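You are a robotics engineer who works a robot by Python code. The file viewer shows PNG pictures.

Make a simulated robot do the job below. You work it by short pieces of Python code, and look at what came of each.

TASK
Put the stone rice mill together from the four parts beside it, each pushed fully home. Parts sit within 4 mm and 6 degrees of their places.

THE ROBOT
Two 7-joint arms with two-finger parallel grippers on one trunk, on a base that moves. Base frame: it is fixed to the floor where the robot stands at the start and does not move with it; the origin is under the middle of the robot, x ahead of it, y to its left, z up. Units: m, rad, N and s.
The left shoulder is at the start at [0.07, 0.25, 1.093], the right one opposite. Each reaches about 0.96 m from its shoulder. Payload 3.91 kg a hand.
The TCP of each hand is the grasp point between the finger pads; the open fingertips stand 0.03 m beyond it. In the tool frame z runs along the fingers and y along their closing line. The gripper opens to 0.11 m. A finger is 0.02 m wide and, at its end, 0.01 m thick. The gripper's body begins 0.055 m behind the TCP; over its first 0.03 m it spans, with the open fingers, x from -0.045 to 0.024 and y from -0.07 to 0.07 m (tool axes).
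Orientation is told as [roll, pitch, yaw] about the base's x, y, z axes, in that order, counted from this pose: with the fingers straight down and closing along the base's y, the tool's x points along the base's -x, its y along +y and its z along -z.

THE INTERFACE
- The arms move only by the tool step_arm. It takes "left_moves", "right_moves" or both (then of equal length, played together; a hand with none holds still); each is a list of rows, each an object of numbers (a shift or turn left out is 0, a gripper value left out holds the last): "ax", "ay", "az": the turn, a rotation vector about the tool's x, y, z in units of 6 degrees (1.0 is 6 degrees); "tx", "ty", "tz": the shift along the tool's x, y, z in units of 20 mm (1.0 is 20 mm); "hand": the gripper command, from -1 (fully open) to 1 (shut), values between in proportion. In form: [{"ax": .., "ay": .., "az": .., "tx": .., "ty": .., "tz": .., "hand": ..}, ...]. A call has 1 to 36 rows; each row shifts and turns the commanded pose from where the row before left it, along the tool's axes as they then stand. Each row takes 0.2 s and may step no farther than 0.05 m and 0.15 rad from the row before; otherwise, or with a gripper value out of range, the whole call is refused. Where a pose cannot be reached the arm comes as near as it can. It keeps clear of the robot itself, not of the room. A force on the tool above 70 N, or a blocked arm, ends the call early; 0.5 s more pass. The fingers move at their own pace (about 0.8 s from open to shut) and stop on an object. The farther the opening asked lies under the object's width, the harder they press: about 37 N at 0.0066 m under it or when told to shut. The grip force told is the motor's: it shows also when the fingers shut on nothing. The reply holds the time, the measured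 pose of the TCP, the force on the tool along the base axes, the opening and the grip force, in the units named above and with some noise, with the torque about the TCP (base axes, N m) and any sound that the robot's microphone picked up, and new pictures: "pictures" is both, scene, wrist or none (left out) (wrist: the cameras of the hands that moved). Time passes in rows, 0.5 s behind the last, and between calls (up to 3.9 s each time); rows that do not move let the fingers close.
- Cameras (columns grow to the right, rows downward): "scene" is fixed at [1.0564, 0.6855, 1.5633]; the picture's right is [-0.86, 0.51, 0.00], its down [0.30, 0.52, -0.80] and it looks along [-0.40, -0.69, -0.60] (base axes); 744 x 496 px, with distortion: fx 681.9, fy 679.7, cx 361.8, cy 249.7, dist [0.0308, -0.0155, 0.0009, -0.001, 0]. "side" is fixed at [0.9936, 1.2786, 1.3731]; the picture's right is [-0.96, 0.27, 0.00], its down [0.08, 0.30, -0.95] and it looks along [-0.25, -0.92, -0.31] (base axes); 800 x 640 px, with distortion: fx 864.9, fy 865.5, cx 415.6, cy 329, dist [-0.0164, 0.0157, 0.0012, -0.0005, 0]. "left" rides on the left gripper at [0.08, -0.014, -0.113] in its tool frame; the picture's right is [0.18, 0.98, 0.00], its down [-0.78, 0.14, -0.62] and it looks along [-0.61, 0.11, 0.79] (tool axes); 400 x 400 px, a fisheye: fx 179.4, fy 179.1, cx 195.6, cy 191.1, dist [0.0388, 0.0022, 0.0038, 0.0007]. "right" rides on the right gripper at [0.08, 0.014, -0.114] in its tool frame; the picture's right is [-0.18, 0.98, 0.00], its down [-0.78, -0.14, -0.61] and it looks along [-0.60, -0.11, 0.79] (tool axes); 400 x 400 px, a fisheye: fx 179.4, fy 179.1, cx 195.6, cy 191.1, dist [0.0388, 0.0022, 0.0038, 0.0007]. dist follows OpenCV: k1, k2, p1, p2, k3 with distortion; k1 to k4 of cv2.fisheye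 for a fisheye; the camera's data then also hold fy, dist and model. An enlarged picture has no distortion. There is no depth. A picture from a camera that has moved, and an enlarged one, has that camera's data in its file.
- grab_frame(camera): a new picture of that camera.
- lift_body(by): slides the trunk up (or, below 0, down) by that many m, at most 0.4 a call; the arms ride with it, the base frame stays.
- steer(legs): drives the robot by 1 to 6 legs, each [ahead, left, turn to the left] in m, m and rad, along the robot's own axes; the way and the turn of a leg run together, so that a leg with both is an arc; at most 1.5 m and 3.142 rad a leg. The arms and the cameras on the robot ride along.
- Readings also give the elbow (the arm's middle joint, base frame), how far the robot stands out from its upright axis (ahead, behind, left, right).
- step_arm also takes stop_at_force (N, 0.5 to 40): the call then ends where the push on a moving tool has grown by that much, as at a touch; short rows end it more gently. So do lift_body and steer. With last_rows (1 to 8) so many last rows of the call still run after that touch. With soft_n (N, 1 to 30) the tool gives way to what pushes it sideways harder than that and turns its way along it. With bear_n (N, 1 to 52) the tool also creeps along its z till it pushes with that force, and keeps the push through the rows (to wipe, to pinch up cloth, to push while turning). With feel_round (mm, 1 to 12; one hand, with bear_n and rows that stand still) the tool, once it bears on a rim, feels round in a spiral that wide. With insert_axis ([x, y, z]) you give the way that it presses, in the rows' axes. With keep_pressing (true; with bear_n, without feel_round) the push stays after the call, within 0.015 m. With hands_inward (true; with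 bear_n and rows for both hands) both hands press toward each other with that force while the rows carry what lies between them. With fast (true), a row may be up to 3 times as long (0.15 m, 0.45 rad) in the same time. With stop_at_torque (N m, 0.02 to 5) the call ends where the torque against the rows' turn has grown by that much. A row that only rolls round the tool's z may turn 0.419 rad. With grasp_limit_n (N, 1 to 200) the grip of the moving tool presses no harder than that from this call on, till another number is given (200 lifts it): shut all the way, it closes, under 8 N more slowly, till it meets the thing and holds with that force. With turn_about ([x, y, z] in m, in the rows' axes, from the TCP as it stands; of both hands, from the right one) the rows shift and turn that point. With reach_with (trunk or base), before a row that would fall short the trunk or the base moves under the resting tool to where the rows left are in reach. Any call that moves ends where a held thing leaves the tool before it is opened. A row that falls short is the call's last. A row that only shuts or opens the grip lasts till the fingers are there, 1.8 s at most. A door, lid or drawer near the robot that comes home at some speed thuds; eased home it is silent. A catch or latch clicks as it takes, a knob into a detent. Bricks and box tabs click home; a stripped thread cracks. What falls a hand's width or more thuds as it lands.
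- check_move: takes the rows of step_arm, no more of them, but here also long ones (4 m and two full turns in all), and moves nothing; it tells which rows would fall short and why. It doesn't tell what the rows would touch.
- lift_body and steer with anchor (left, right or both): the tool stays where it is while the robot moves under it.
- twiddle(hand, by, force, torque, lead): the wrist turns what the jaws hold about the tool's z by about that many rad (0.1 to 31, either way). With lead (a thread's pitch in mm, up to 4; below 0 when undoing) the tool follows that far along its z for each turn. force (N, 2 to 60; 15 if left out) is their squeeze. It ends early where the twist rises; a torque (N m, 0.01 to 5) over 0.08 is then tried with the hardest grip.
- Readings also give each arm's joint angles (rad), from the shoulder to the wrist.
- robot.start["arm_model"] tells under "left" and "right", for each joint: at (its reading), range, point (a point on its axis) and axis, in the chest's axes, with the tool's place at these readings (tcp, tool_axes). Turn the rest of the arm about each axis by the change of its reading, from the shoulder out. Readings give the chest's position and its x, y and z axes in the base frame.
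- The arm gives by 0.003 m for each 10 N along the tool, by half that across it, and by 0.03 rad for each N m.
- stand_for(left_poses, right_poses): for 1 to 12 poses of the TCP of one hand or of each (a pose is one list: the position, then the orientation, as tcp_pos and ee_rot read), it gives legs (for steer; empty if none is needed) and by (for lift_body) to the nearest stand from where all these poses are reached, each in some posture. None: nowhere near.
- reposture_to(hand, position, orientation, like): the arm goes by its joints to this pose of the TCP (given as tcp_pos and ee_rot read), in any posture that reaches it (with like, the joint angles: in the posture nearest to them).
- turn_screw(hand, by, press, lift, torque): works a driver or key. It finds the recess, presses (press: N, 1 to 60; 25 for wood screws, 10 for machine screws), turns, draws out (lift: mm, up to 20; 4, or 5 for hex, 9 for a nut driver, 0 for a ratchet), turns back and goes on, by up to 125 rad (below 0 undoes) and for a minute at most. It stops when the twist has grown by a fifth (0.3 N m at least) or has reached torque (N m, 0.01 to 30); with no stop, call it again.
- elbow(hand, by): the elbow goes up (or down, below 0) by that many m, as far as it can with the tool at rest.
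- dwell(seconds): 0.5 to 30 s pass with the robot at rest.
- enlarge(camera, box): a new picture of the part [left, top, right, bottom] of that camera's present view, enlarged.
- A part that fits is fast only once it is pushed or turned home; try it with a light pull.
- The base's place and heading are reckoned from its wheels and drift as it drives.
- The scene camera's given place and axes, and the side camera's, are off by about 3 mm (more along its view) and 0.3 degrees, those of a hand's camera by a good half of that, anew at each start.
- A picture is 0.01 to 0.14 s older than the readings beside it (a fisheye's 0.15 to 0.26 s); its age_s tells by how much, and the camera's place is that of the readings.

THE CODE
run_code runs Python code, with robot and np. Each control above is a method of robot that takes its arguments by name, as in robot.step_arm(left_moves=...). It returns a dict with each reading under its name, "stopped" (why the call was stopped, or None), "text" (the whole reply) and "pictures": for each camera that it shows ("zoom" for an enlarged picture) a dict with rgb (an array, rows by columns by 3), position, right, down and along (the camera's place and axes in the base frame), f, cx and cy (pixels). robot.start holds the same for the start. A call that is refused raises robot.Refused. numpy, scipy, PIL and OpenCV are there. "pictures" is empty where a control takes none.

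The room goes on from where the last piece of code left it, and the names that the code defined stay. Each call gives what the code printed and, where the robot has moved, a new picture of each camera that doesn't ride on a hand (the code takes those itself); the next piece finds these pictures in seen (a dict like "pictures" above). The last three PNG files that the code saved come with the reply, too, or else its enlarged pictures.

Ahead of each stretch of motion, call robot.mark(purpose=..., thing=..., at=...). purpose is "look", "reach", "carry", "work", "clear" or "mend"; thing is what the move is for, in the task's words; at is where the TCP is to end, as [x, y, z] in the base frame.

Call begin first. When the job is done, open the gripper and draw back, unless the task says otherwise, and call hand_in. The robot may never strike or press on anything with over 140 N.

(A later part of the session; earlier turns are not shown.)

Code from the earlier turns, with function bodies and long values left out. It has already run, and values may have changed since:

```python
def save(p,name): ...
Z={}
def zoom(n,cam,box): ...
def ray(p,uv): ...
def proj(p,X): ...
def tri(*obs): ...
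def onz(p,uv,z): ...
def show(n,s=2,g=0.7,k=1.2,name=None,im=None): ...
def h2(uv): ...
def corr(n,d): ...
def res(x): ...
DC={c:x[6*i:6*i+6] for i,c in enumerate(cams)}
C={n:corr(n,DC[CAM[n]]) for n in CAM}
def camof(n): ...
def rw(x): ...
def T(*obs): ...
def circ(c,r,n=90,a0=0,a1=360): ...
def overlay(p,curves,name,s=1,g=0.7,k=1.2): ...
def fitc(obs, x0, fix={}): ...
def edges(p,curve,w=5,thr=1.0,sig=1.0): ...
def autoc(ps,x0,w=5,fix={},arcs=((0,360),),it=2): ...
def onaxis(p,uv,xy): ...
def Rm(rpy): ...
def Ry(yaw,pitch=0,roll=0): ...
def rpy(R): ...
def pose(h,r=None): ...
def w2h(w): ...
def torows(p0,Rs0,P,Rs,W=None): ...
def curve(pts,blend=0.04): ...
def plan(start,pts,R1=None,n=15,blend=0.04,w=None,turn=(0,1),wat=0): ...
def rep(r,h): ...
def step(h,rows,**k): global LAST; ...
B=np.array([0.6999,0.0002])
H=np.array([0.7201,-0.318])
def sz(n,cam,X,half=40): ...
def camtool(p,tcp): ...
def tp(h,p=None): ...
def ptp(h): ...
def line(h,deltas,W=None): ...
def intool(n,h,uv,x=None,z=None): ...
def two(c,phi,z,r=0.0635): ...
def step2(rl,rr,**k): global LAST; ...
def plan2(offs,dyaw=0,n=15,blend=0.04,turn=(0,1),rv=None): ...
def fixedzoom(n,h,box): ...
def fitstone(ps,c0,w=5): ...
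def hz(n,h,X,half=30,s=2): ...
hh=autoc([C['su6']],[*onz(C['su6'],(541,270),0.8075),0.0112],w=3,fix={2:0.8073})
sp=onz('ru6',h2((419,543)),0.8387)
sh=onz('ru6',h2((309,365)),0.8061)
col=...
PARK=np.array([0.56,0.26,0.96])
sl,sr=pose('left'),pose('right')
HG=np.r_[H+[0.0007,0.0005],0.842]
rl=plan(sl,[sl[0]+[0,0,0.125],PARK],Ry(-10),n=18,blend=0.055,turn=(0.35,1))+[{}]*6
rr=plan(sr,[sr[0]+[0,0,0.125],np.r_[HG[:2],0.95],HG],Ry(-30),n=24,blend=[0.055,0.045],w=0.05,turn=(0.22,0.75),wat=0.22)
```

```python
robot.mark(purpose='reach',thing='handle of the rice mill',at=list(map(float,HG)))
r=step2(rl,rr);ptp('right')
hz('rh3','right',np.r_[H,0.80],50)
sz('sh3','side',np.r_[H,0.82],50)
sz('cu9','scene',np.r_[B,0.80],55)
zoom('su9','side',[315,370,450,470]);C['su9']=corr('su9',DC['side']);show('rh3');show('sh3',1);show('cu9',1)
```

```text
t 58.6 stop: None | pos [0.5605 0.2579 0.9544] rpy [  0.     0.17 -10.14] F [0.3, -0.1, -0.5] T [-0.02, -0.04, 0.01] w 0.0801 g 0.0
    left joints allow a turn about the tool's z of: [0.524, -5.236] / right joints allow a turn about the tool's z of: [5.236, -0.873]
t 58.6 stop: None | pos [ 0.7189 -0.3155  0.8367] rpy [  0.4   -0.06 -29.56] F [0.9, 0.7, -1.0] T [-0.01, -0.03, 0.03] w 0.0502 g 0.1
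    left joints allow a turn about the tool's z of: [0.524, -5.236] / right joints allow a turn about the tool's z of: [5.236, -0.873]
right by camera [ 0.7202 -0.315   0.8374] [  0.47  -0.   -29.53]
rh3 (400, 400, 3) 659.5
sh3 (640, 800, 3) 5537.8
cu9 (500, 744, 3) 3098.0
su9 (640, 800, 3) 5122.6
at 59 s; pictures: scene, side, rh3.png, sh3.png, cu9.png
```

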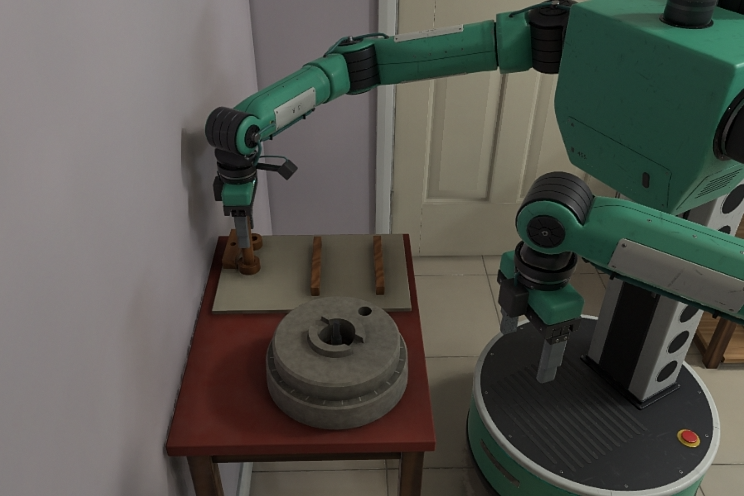

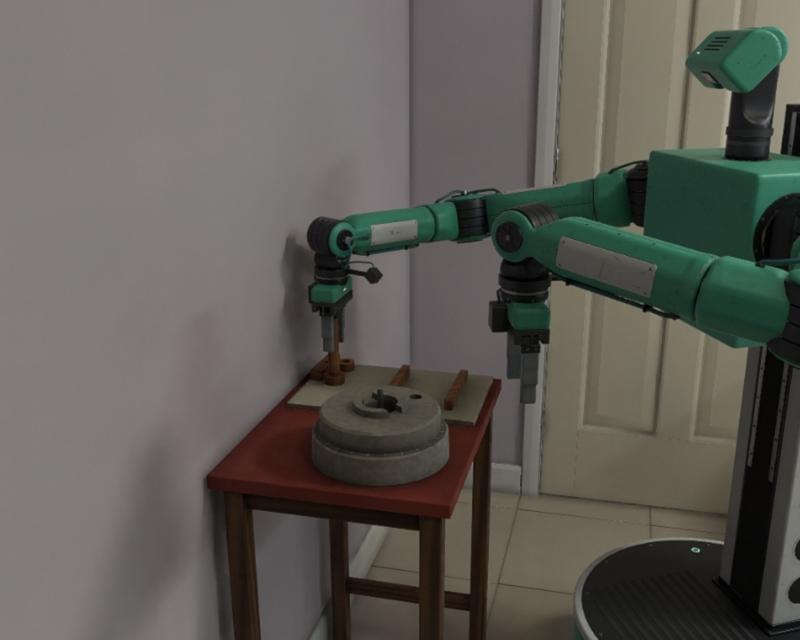

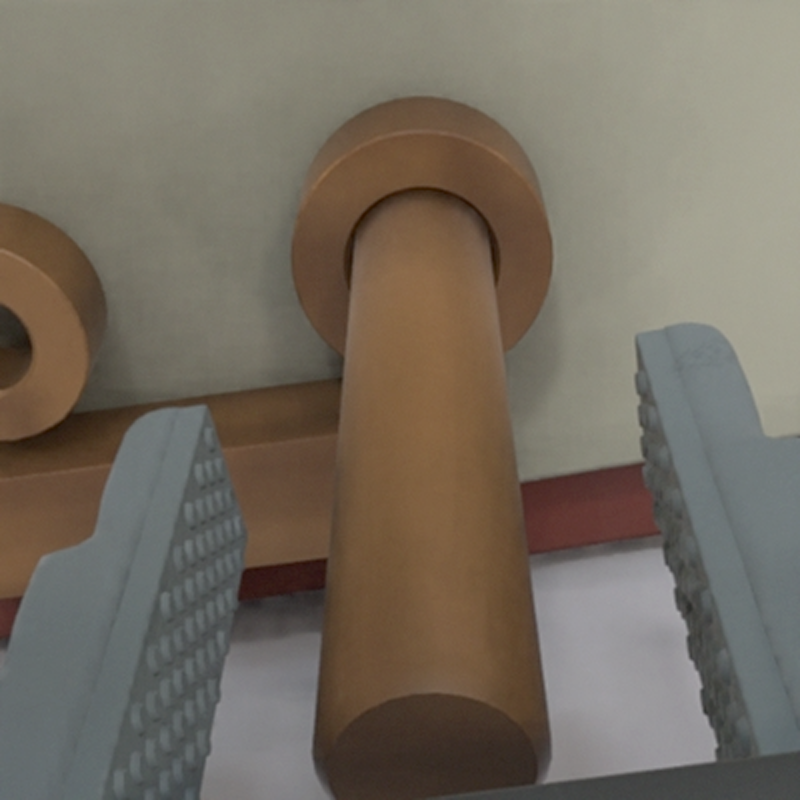

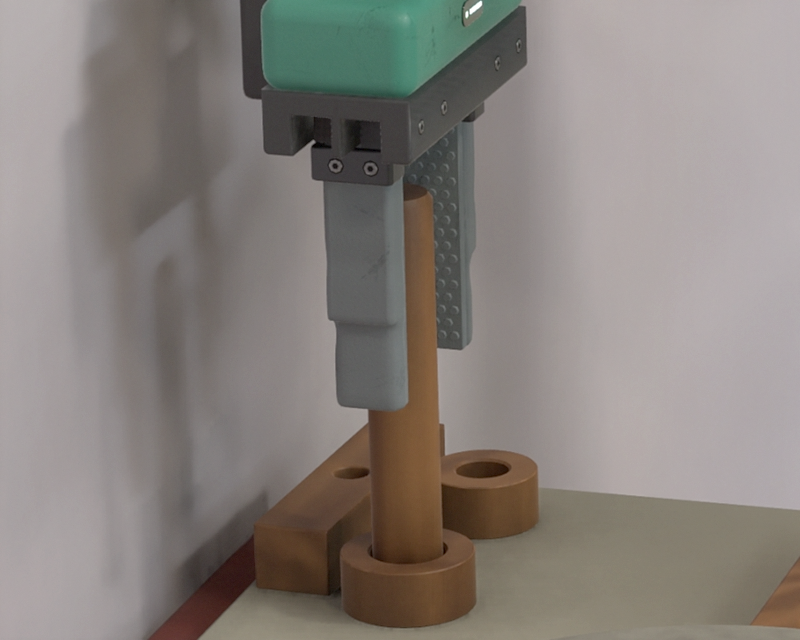

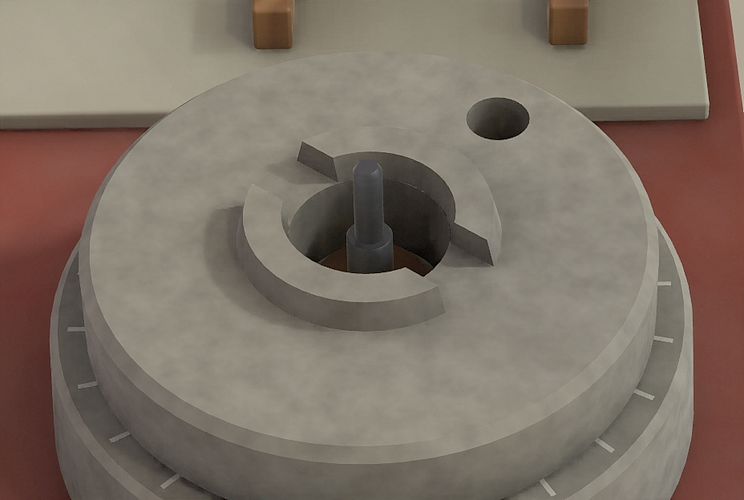

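```python
rg=autoc([Z['rh3']],[*onz('rh3',h2((422,257)),0.7487),0.021],w=5,fix={2:0.7487},arcs=((50,250),));print(rg)
P,R=tp('right');dd=rg[0][:2]-(P+R@[0,0.0007,0])[:2];print(dd)
HH=autoc([C['cu9'],C['su9']],[0.6319,-0.0282,0.8073,0.0112],w=4);print(HH);HH=HH[0]
K={k:onz(C['cu9'],uv,HH[2]+0.011) for k,uv in {'A_lo':(302,142),'A_li':(333,158),'A_ri':(453,222),'A_ro':(487,240),'B_lo':(252,183),'B_li':(283,199),'B_ri':(406,267),'B_ro':(439,287)}.items()}
print(np.mean(list(K.values()),0),np.degrees(np.arctan2(*(K['A_ro']-K['A_lo'])[1::-1])),np.degrees(np.arctan2(*(K['B_ro']-K['B_lo'])[1::-1])),np.linalg.norm(K['A_lo']-K['B_lo']),np.linalg.norm(K['A_ro']-K['B_ro']))
print('spindle top',onz(C['cu9'],(367,163),0.8387))
if np.linalg.norm(dd)<0.004:
    st=pose('right')
    r=step('right',plan(st,[st[0]+[*dd,0]],Ry(-30),n=1,w=0.03)+[{'hand':1}]);ptp('right')
    hz('rh4','right',np.r_[H,0.80],50)
```

```text
(array([ 0.7211, -0.3155,  0.7487,  0.0209]), np.float64(0.6495197174087464), 26)
[ 0.0006 -0.0011]
(array([ 0.6323, -0.028 ,  0.807 ,  0.0113]), np.float64(0.16149795803374004), 120)
[0.7007 0.0009 0.818 ] 112.78522232216484 112.17263869412295 0.026468182957752787 0.027346571113125925
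spindle top [ 0.6998 -0.0009  0.8387]
t 59.3 stop: None | pos [ 0.7197 -0.318   0.8367] rpy [ -0.11   0.   -30.08] F [0.0, -0.3, -0.3] T [-0.02, -0.03, 0.0] w 0.0212 g 37.4
    right joints allow a turn about the tool's z of: [5.236, -0.873]
right by camera [ 0.7201 -0.3161  0.8367] [ -0.17   0.13 -29.96]
rh4 (400, 400, 3) 658.8
at 59 s; pictures: scene, side, rh4.png
```

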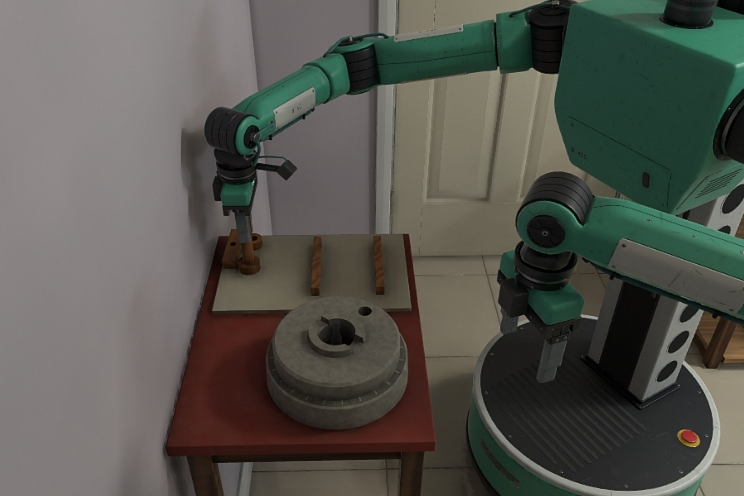

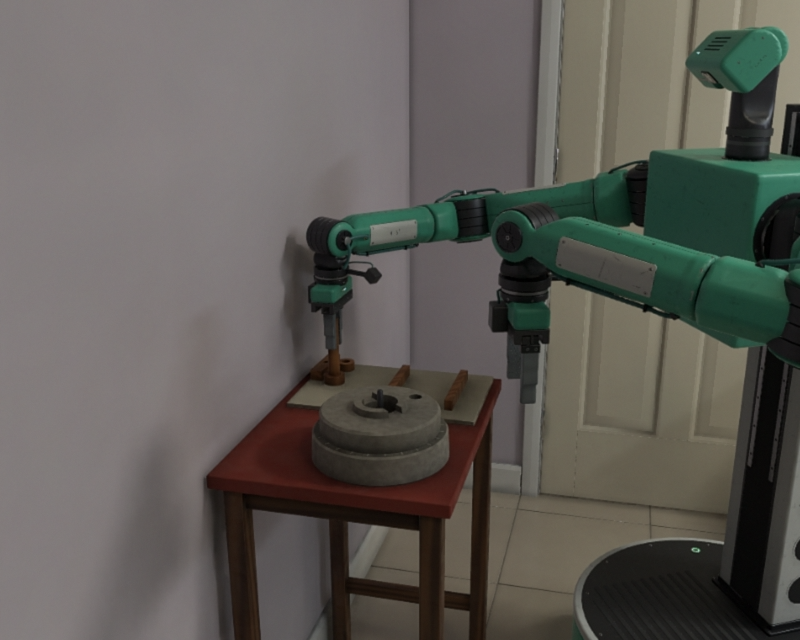

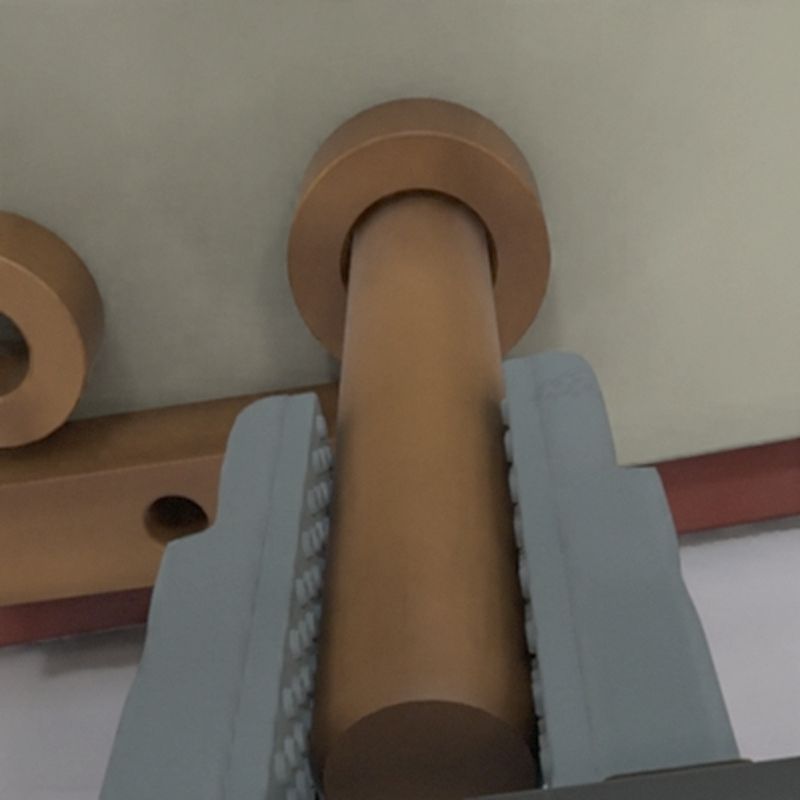

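```python
robot.mark(purpose='carry',thing='handle of the rice mill',at=[float(HH[0]),float(HH[1]),0.885])
st=pose('right');tg=HH[:2]-[0.0005,0.001]
rows=plan(st,[np.r_[st[0][:2],0.955],np.r_[tg,0.955],np.r_[tg,0.923]],n=21,blend=[0.085,0.03])
r=step('right',rows);ptp('right')
hz('rh5','right',np.r_[HH[:2],0.82],32)
sz('sh5','side',np.r_[HH[:2],0.84],45)
sz('ch5','scene',np.r_[HH[:2],0.83],35)
```

```text
t 64.6 stop: None | pos [ 0.6338 -0.0291  0.9216] rpy [ -0.23   0.   -30.08] F [0.3, 0.3, -0.8] T [0.03, 0.01, -0.03] w 0.021 g 37.1
    right joints allow a turn about the tool's z of: [4.538, -1.396]
right by camera [ 0.6342 -0.0294  0.9245] [ -0.2    0.11 -29.95]
rh5 (400, 400, 3) 994.8
sh5 (640, 800, 3) 6154.9
ch5 (500, 744, 3) 4862.6
at 65 s; pictures: scene, side, rh5.png, sh5.png, ch5.png
```

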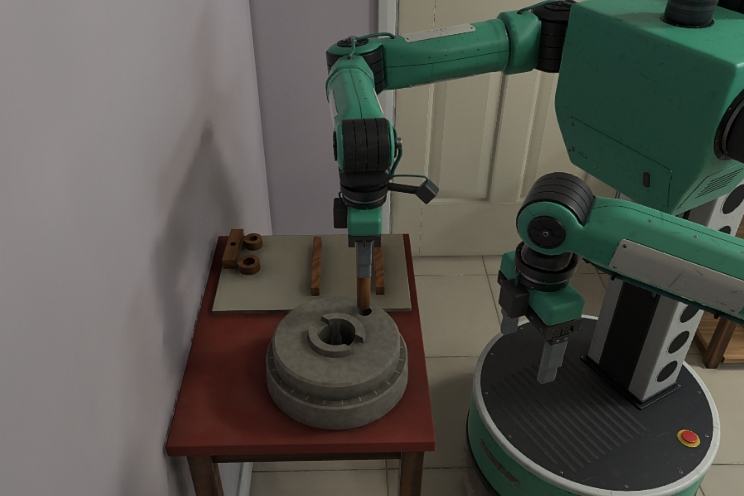

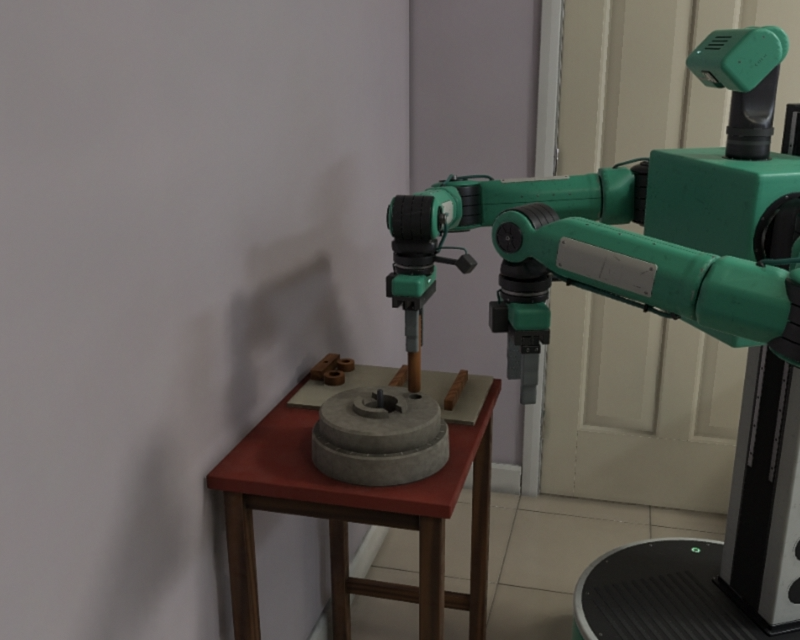

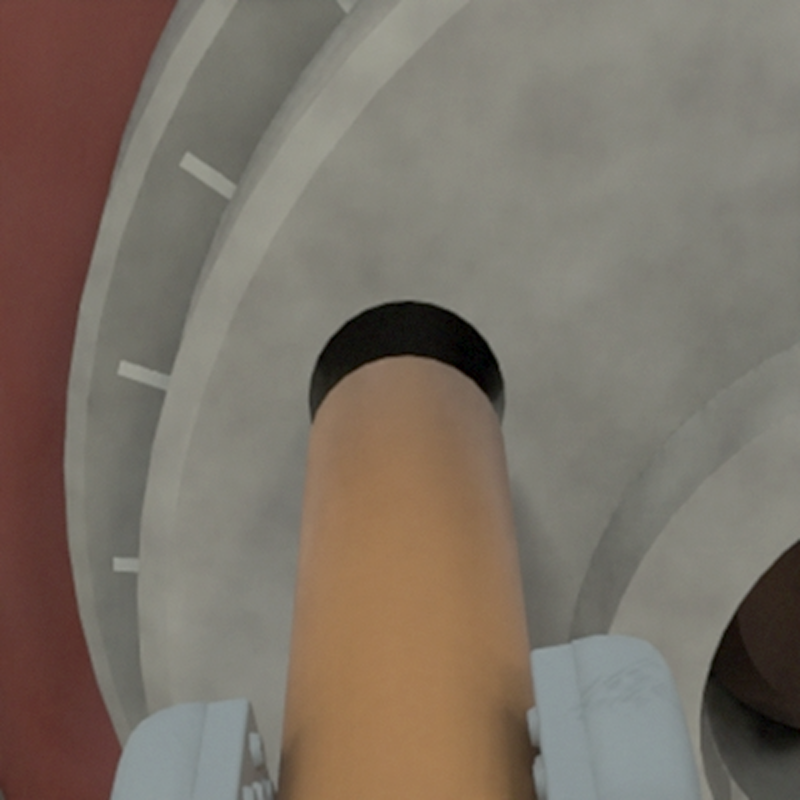

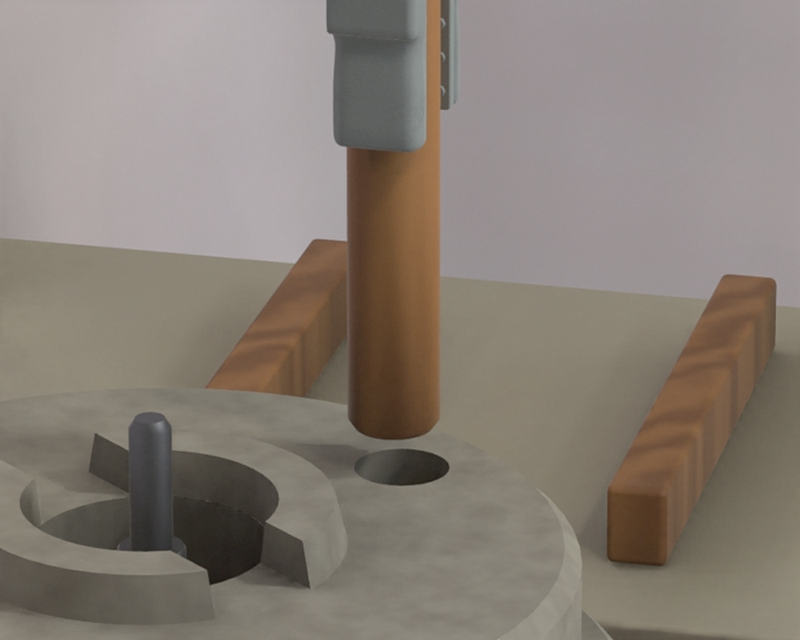

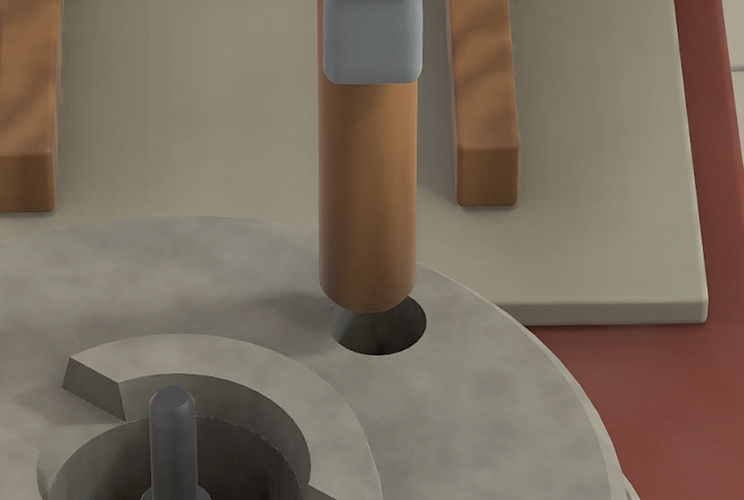

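```python
A=[];b=[]
for p,uh,ut in[(C['sh5'],(401.7,467),(394,417)),(C['ch5'],(378.5,323),(367,278)),(Z['rh5'],h2((407,400)),h2((408,460)))]:
    def lat(uv):
        o,d=ray(p,uv);h=d[:2]/np.linalg.norm(d[:2]);n=np.array([-h[1],h[0]]);return n,n@(o[:2]-HH[:2])
    n,e0=lat(uh);_,e1=lat(ut);A.append(n);b.append(e0-e1);print(n,e0,e1)
dH=np.linalg.lstsq(np.array(A),np.array(b),rcond=None)[0];print(dH,onaxis(C['sh5'],(394,417),HH[:2]),onaxis(C['sh5'],(393,155),HH[:2]))
print('camera housing',[ (lambda X:tp('right')[1].T@(X[0]-tp('right')[0]))(tri((corr('tmp_s',DC['scene']),a),(corr('tmp_d',DC['side']),b_))) for _ in [Z.update(tmp_s=seen['scene'],tmp_d=seen['side'])] for a,b_ in[((426,203),(465,273)),((439,191),(477,264))]])
zoom('k1','side',[385,230,485,310]);show('k1',1);C['k1']=corr('k1',DC['side'])
zoom('k2','scene',[330,160,450,240]);show('k2',1);C['k2']=corr('k2',DC['scene']);TK=tp('right')
```

```text
[ 0.9638 -0.2665] -0.00011061445403638865 0.0017141292518083732
[ 0.8596 -0.511 ] -0.0005016020214951487 0.0021608518203150057
[0.6407 0.7678] 0.0006191591292138515 0.0006996440298069166
[-0.0018  0.0015] (0.0017, 0.8198) (0.0019, 0.8859)
camera housing [array([ 0.0886,  0.0238, -0.1094]), array([ 0.1063,  0.0151, -0.1232])]
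k1 (640, 800, 3) 6916.5
k2 (500, 744, 3) 4229.3
at 65 s; pictures: k1.png, k2.png
```

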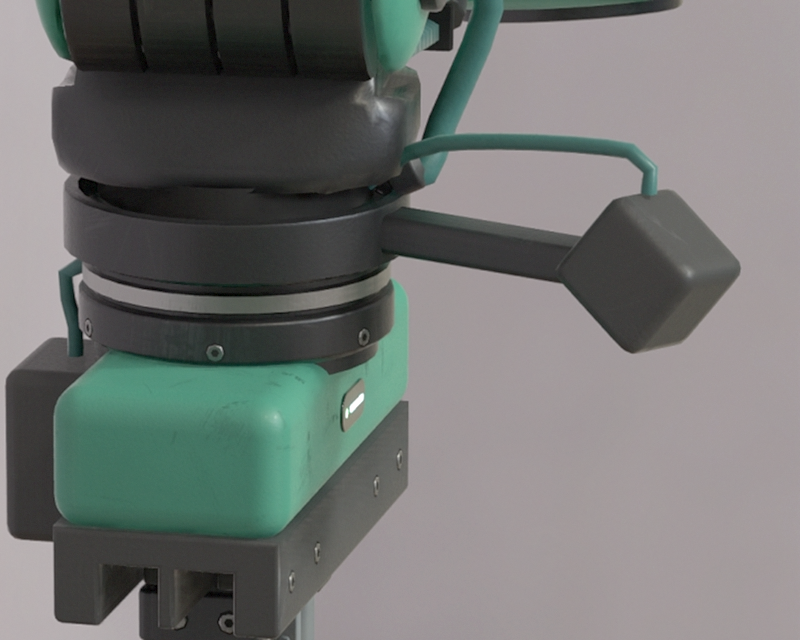

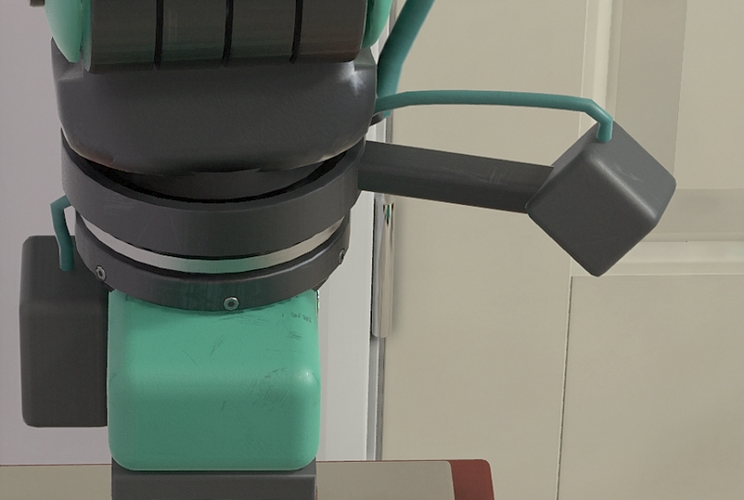

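```python
rows=line('right',[[-0.0012,0.001,-0.002],[-0.0007,0.0005,-0.003]]+[[0,0,-0.003]]*16)
r=step('right',rows,stop_at_force=8);ptp('right')
sz('sh6','side',np.r_[HH[:2],0.84],45)
hz('rh6','right',np.r_[HH[:2],0.85],50);
```

```text
t 68.3 stop: stopped in row 16 (right hand): the force on the tool changed by as much as was asked; the commanded pose now lies on the row's line, as far along as the tool got | pos [ 0.6309 -0.0263  0.8844] rpy [ -0.11  -0.11 -30.08] F [0.9, 0.7, -0.5] T [0.09, -0.13, -0.02] w 0.021 g 36.8
    right joints allow a turn about the tool's z of: [4.538, -1.396] / stopped in row 16 (right hand): the force on the tool changed by as much as was asked; the commanded pose now lies on the row's line, as far along as the tool got
right by camera [ 0.6323 -0.0272  0.8852] [ -0.05   0.08 -29.99]
sh6 (640, 800, 3) 6154.9
rh6 (400, 400, 3) 658.1
at 68 s; pictures: scene, side, sh6.png, rh6.png
```

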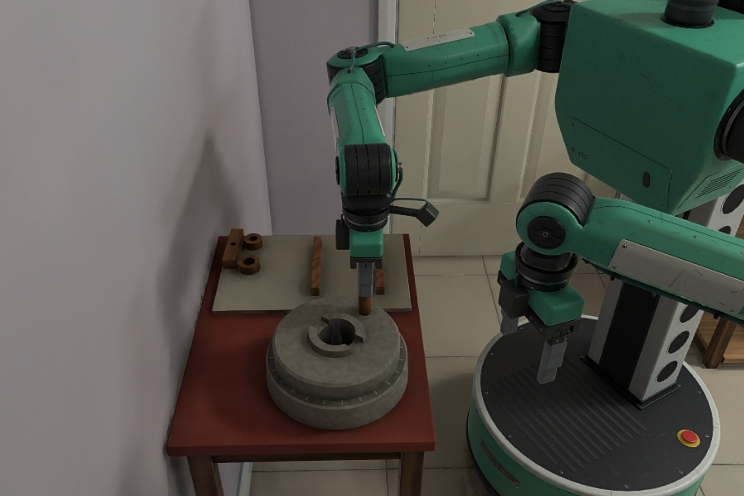

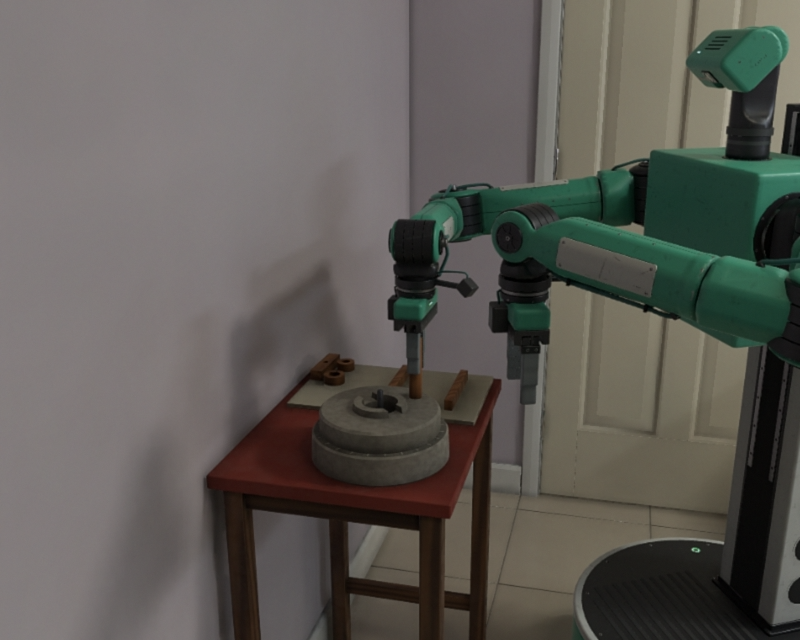

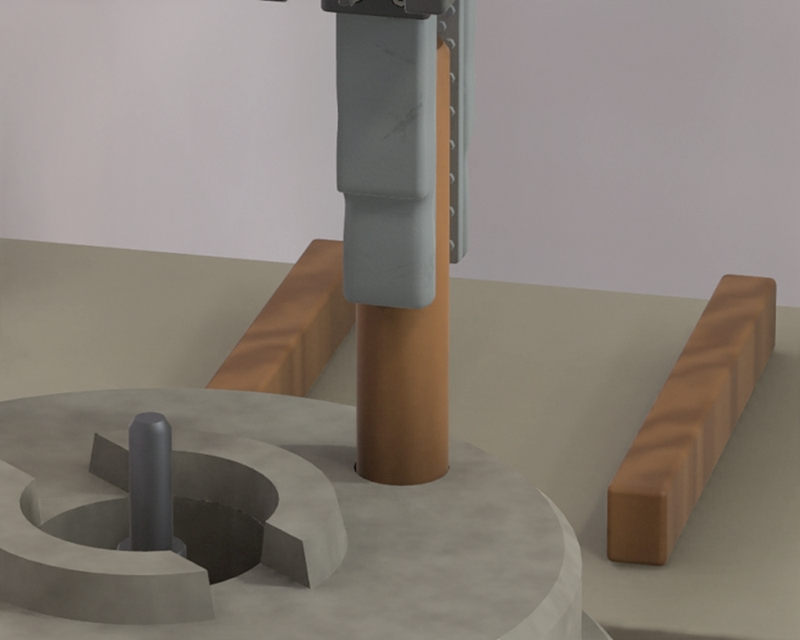

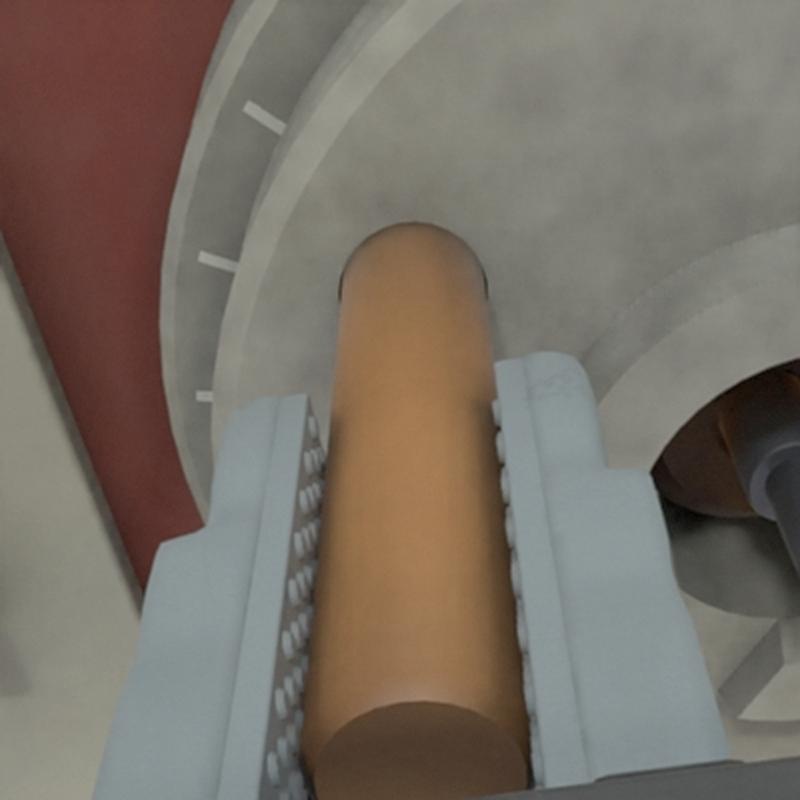

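```python
top=autoc([Z['ru2']],[*onz('ru2',h2((215,97)),0.7893),0.0113],w=5,fix={2:0.7893})[0]
for z in(0.765,0.761,0.757,0.753): print(round(0.7893-z,4),[round(np.hypot(*(onz('ru2',h2(uv),z)[:2]-top[:2])),4) for uv in[(144,80),(160,117),(185,137),(213,143),(240,137),(265,118)]])
robot.mark(purpose='work',thing='handle of the rice mill',at=[float(HH[0]),float(HH[1]),0.884])
r=step('right',[{}]*8,bear_n=28)
fixedzoom('rh7','right',[130,110,230,230]);sz('sh7','side',np.r_[HH[:2],0.84],45)
F=r['right_contact_force'][2];dz=(F+2.5)/2.15/1000
r=step('right',line('right',[[0,0,dz*k] for k in(0.3,0.3,0.2,0.1,0.1)])+[{},{}])
sz('sh8','side',np.r_[HH[:2],0.84],45)
```

```text
0.0243 [np.float64(0.011), np.float64(0.0107), np.float64(0.0106), np.float64(0.0109), np.float64(0.0113), np.float64(0.0119)]
0.0283 [np.float64(0.0112), np.float64(0.0113), np.float64(0.0115), np.float64(0.0118), np.float64(0.0123), np.float64(0.0127)]
0.0323 [np.float64(0.0115), np.float64(0.0119), np.float64(0.0123), np.float64(0.0127), np.float64(0.0132), np.float64(0.0135)]
0.0363 [np.float64(0.0118), np.float64(0.0125), np.float64(0.0131), np.float64(0.0137), np.float64(0.0141), np.float64(0.0143)]
t 70.1 stop: None | pos [ 0.63   -0.0281  0.8841] rpy [  0.06  -0.29 -29.97] F [-1.6, -0.7, 28.2] T [-0.1, 0.11, -0.02] w 0.021 g 37.1
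    left_mean force: [0.25, 0.09, -0.1] / right_mean force: [-0.6, -1.01, 22.9] / right joints allow a turn about the tool's z of: [4.538, -1.396]
rh7 (400, 400, 3) 546.1
sh7 (640, 800, 3) 6154.9
t 71.6 stop: None | pos [ 0.6301 -0.0278  0.8844] rpy [ -0.23  -0.06 -30.08] F [0.5, -0.4, -0.5] T [0.0, -0.04, 0.0] w 0.021 g 36.4
    left_mean force: [0.16, 0.22, -0.21] / right_mean force: [0.77, 0.34, -0.24] / right joints allow a turn about the tool's z of: [4.538, -1.396]
sh8 (640, 800, 3) 6154.9
at 72 s; pictures: scene, side, rh7.png, sh7.png, sh8.png
```

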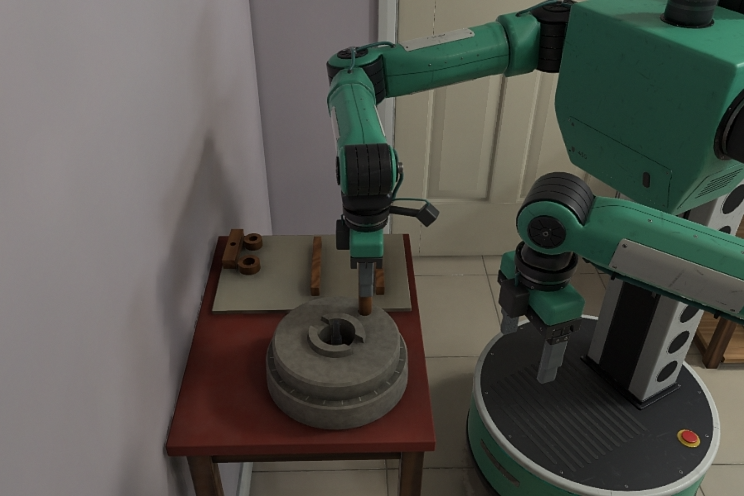

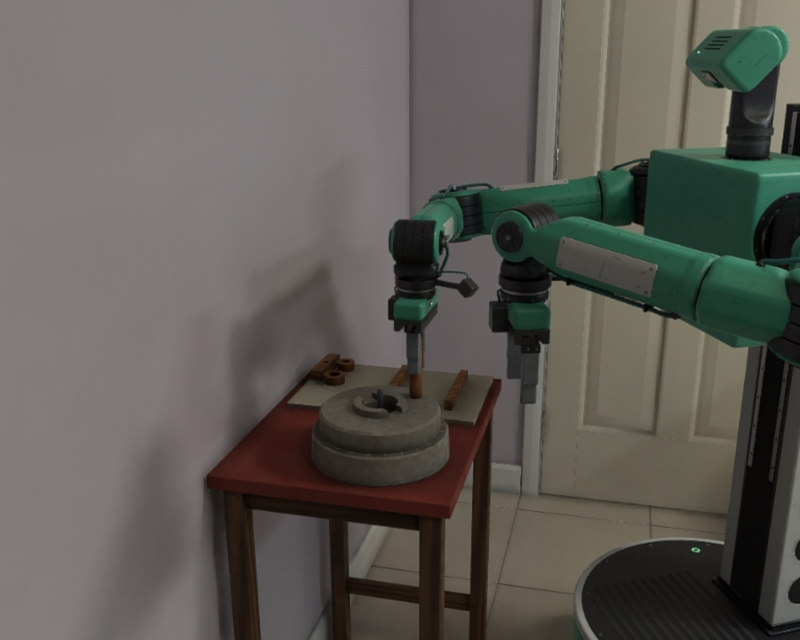

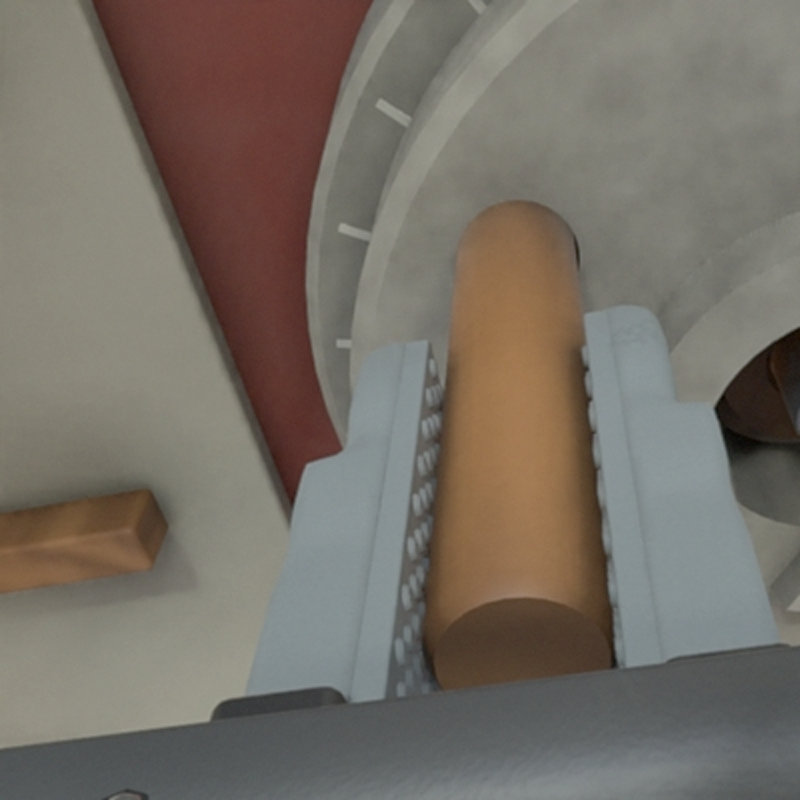

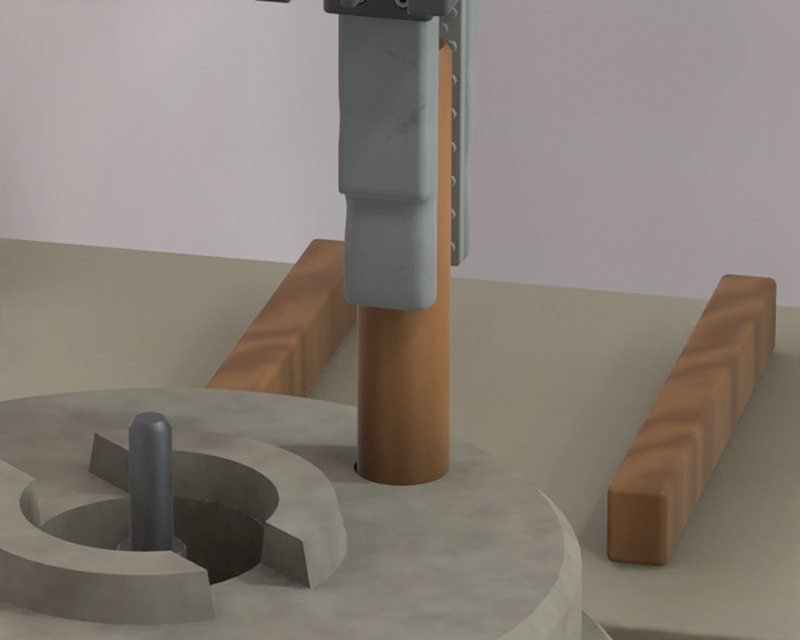

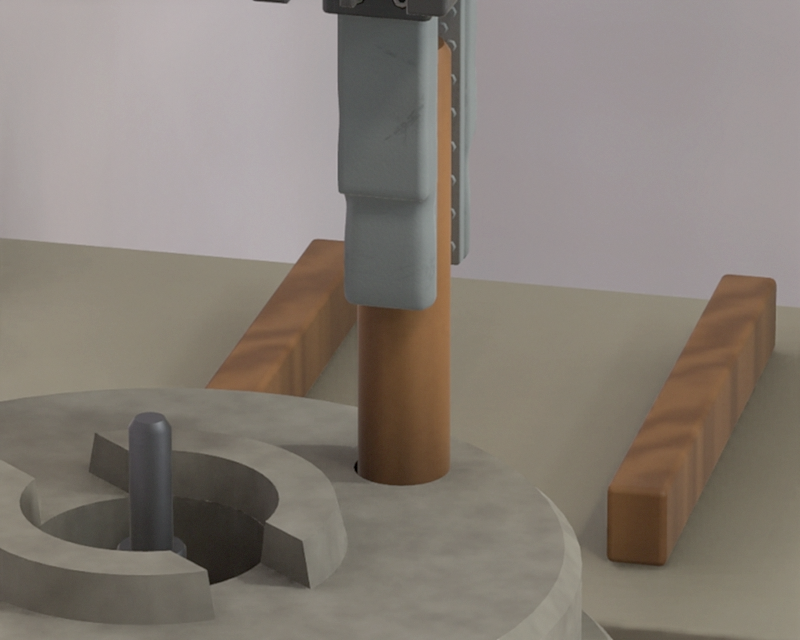

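```python
robot.mark(purpose='clear',thing='handle of the rice mill',at=[float(HH[0]),float(HH[1]),0.97])
r=step('right',line('right',[[0,0,-0.0015]])+[{'hand':w2h(0.05)}])
RB=Ry(-31.6,-10);BC=np.array([0.7282,-0.3806,0.7418])   # as the hand camera has it
G=BC-RB[:,2]*0.0256-[0.001,0.0012,0.001]-RB[:,1]*0.0007
print(G)
robot.mark(purpose='reach',thing='cross bar of the rice mill',at=list(map(float,G)))
st=pose('right')
rows=plan(st,[np.r_[st[0][:2],0.995],[0.68,-0.25,0.96],G+[-0.005,0.003,0.10],G+[0,0,0.03]],RB,n=26,blend=[0.05,0.08,0.05],w=0.11,turn=(0.25,0.75),wat=0.15)
print(robot.check_move(right_moves=rows)['text'])
r=step('right',rows);ptp('right')
hz('rc1','right',BC+[0,0,0.012],72)
sz('sc1','side',BC+[0,0,0.06],60)
```

```text
t 72.3 stop: None | pos [ 0.6317 -0.0281  0.8829] rpy [ -0.23  -0.06 -30.08] F [0.7, -0.2, 0.4] T [0.01, 0.01, -0.02] w 0.05 g 0.1
    right joints allow a turn about the tool's z of: [4.538, -1.396]
[ 0.723  -0.3801  0.766 ]
every row is in reach
t 78.4 stop: None | pos [ 0.7217 -0.3811  0.7945] rpy [  0.06  -9.97 -31.74] F [0.8, -0.2, 0.8] T [0.0, 0.03, 0.01] w 0.11 g 0.1
    right joints allow a turn about the tool's z of: [5.236, -0.873]
right by camera [ 0.7226 -0.3799  0.796 ] [  0.07  -9.97 -31.54]
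rc1 (400, 400, 3) 420.1
sc1 (640, 800, 3) 4612.9
at 78 s; pictures: scene, side, rc1.png, sc1.png
```

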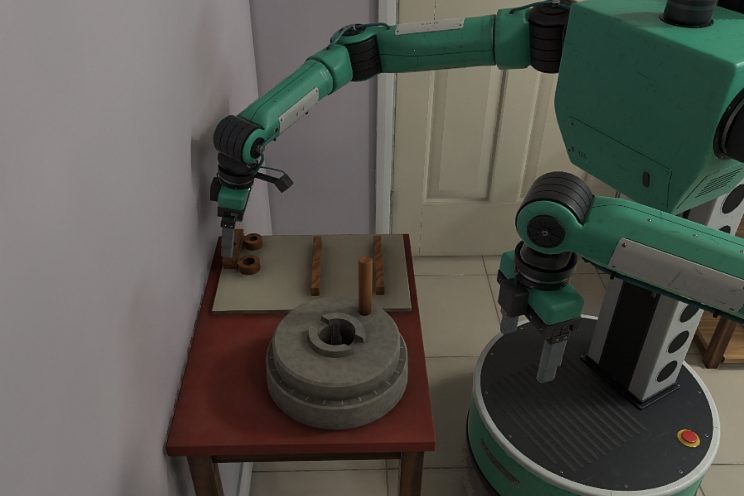

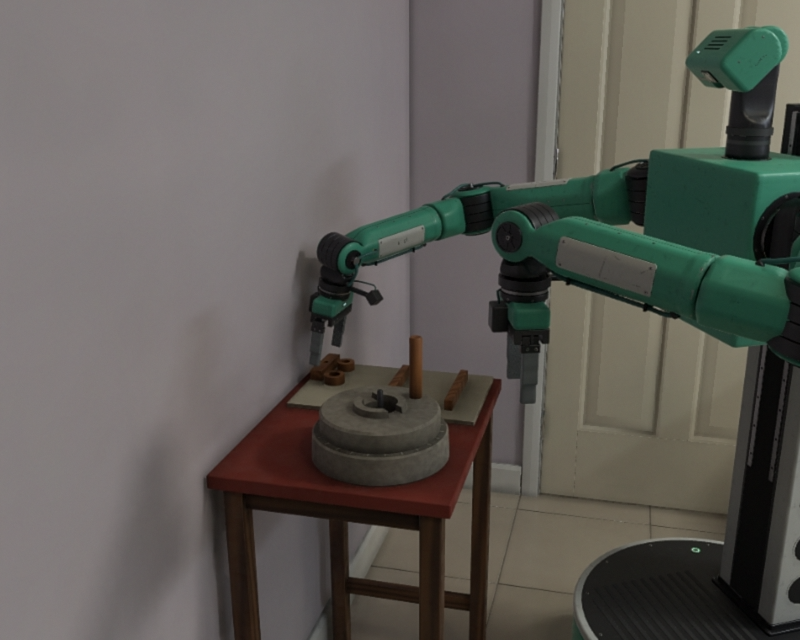

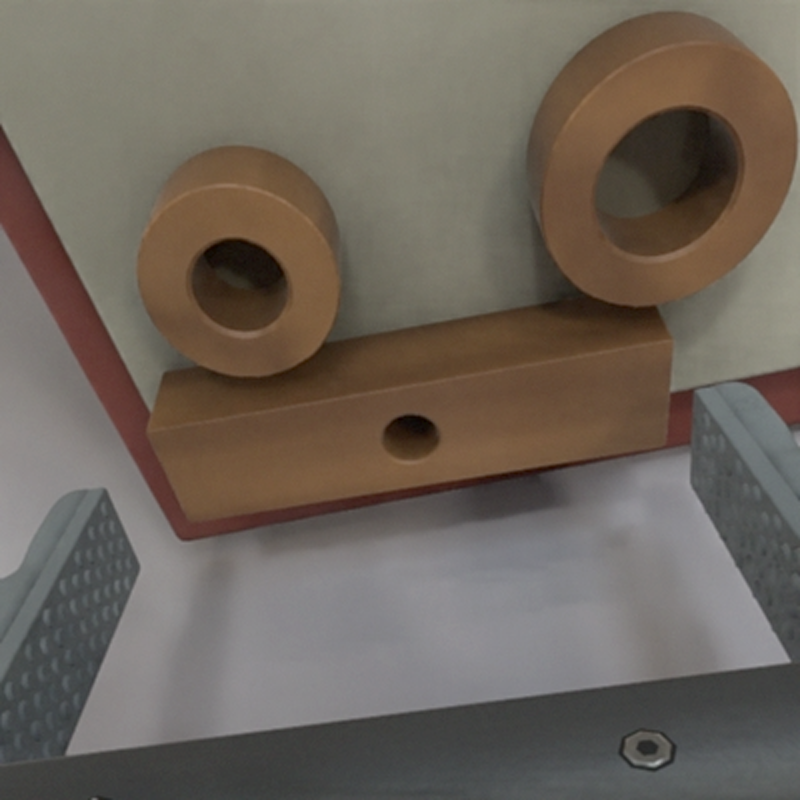

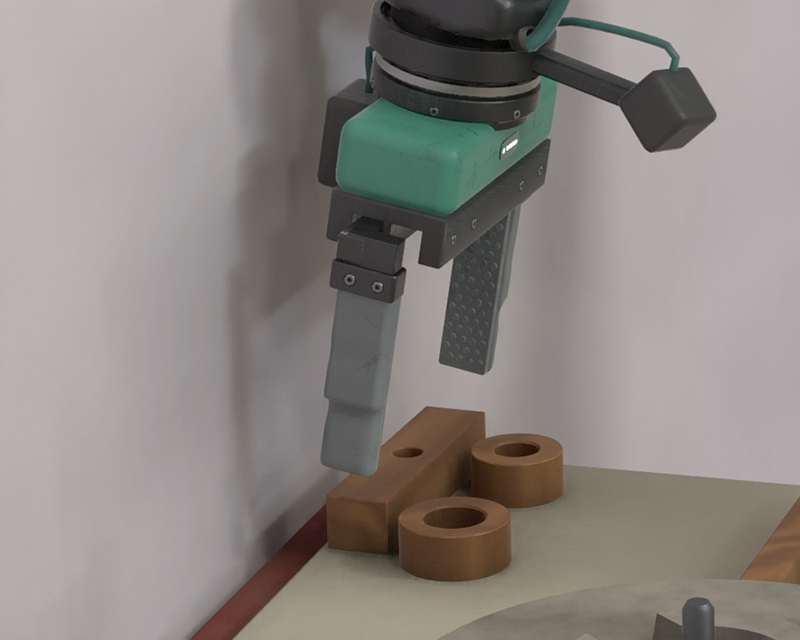

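```python
P,R=tp('right',Z['rc1']);Rl=Ry(-31.54)
old=[(169,510),(632,446),(628,548),(187,607)];new=[(148,430),(673,338),(666,444),(190,521)]
print([tri(('rs1',h2(a)),('rc1',h2(b))) for a,b in zip(old,new)])
bc=np.array([onz('rc1',h2(uv),0.7526) for uv in new]);print((bc-P)@Rl,(bc.mean(0)-P)@Rl)
fc=np.array([intool('rc1','right',uv,z=0.0288) for uv in[(106,489),(693,391),(691,484),(141,568)]]);print(fc,(fc@R.T)@Rl,(fc.mean(0)@R.T)@Rl)
```

```text
[(array([ 0.6925, -0.4198,  0.7477]), array([0.6483, 0.6483])), (array([ 0.7462, -0.3292,  0.7508]), array([0.877, 0.877])), (array([ 0.7681, -0.3421,  0.7504]), array([0.7472, 0.7472])), (array([ 0.7145, -0.4342,  0.7469]), array([0.6243, 0.6243]))]
[[ 0.0073 -0.0474  0.0434]
 [ 0.0074  0.0559  0.0434]
 [-0.0173  0.0561  0.0434]
 [-0.0174 -0.0477  0.0434]] [-0.005   0.0042  0.0434]
[[ 0.0097 -0.0549  0.0288]
 [ 0.0097  0.0562  0.0288]
 [-0.0096  0.0565  0.0288]
 [-0.0093 -0.055   0.0288]] [[ 0.0045 -0.0549  0.0301]
 [ 0.0046  0.0562  0.03  ]
 [-0.0144  0.0566  0.0266]
 [-0.0141 -0.0549  0.0268]] [-0.0049  0.0007  0.0284]
at 78 s; pictures: none, as the robot has not moved
```

```python
hz('rc2','right',BC+[0,0,0.012],72);ptp('right')
print(Z['rc1']['cx'],Z['rc1']['cy'],Z['rc2']['cx'],Z['rc2']['cy'])
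for n in('rc1','rc2'):
    P,R=tp('right',Z[n]);h=autoc([Z[n]],[*onz(n,h2((411,438)),0.7526),0.0056],w=5,fix={2:0.7526});print(h,(h[0][:3]-P)@Rl)
sz('cc2','scene',BC+[0,0,0.03],40);sz('sc2','side',BC+[0,0,0.03],40)
```

```text
rc2 (400, 400, 3) 420.1
right by camera [ 0.7226 -0.3799  0.796 ] [  0.07  -9.97 -31.54]
195.4 305.6 195.4 305.6
(array([ 0.729 , -0.3791,  0.7526,  0.0057]), np.float64(0.21930702771748498), 60) [-0.005   0.004   0.0434]
(array([ 0.729 , -0.3791,  0.7526,  0.0057]), np.float64(0.2547882315124833), 60) [-0.005   0.004   0.0434]
cc2 (500, 744, 3) 4251.0
sc2 (640, 800, 3) 6919.4
at 78 s; pictures: rc2.png, cc2.png, sc2.png
```

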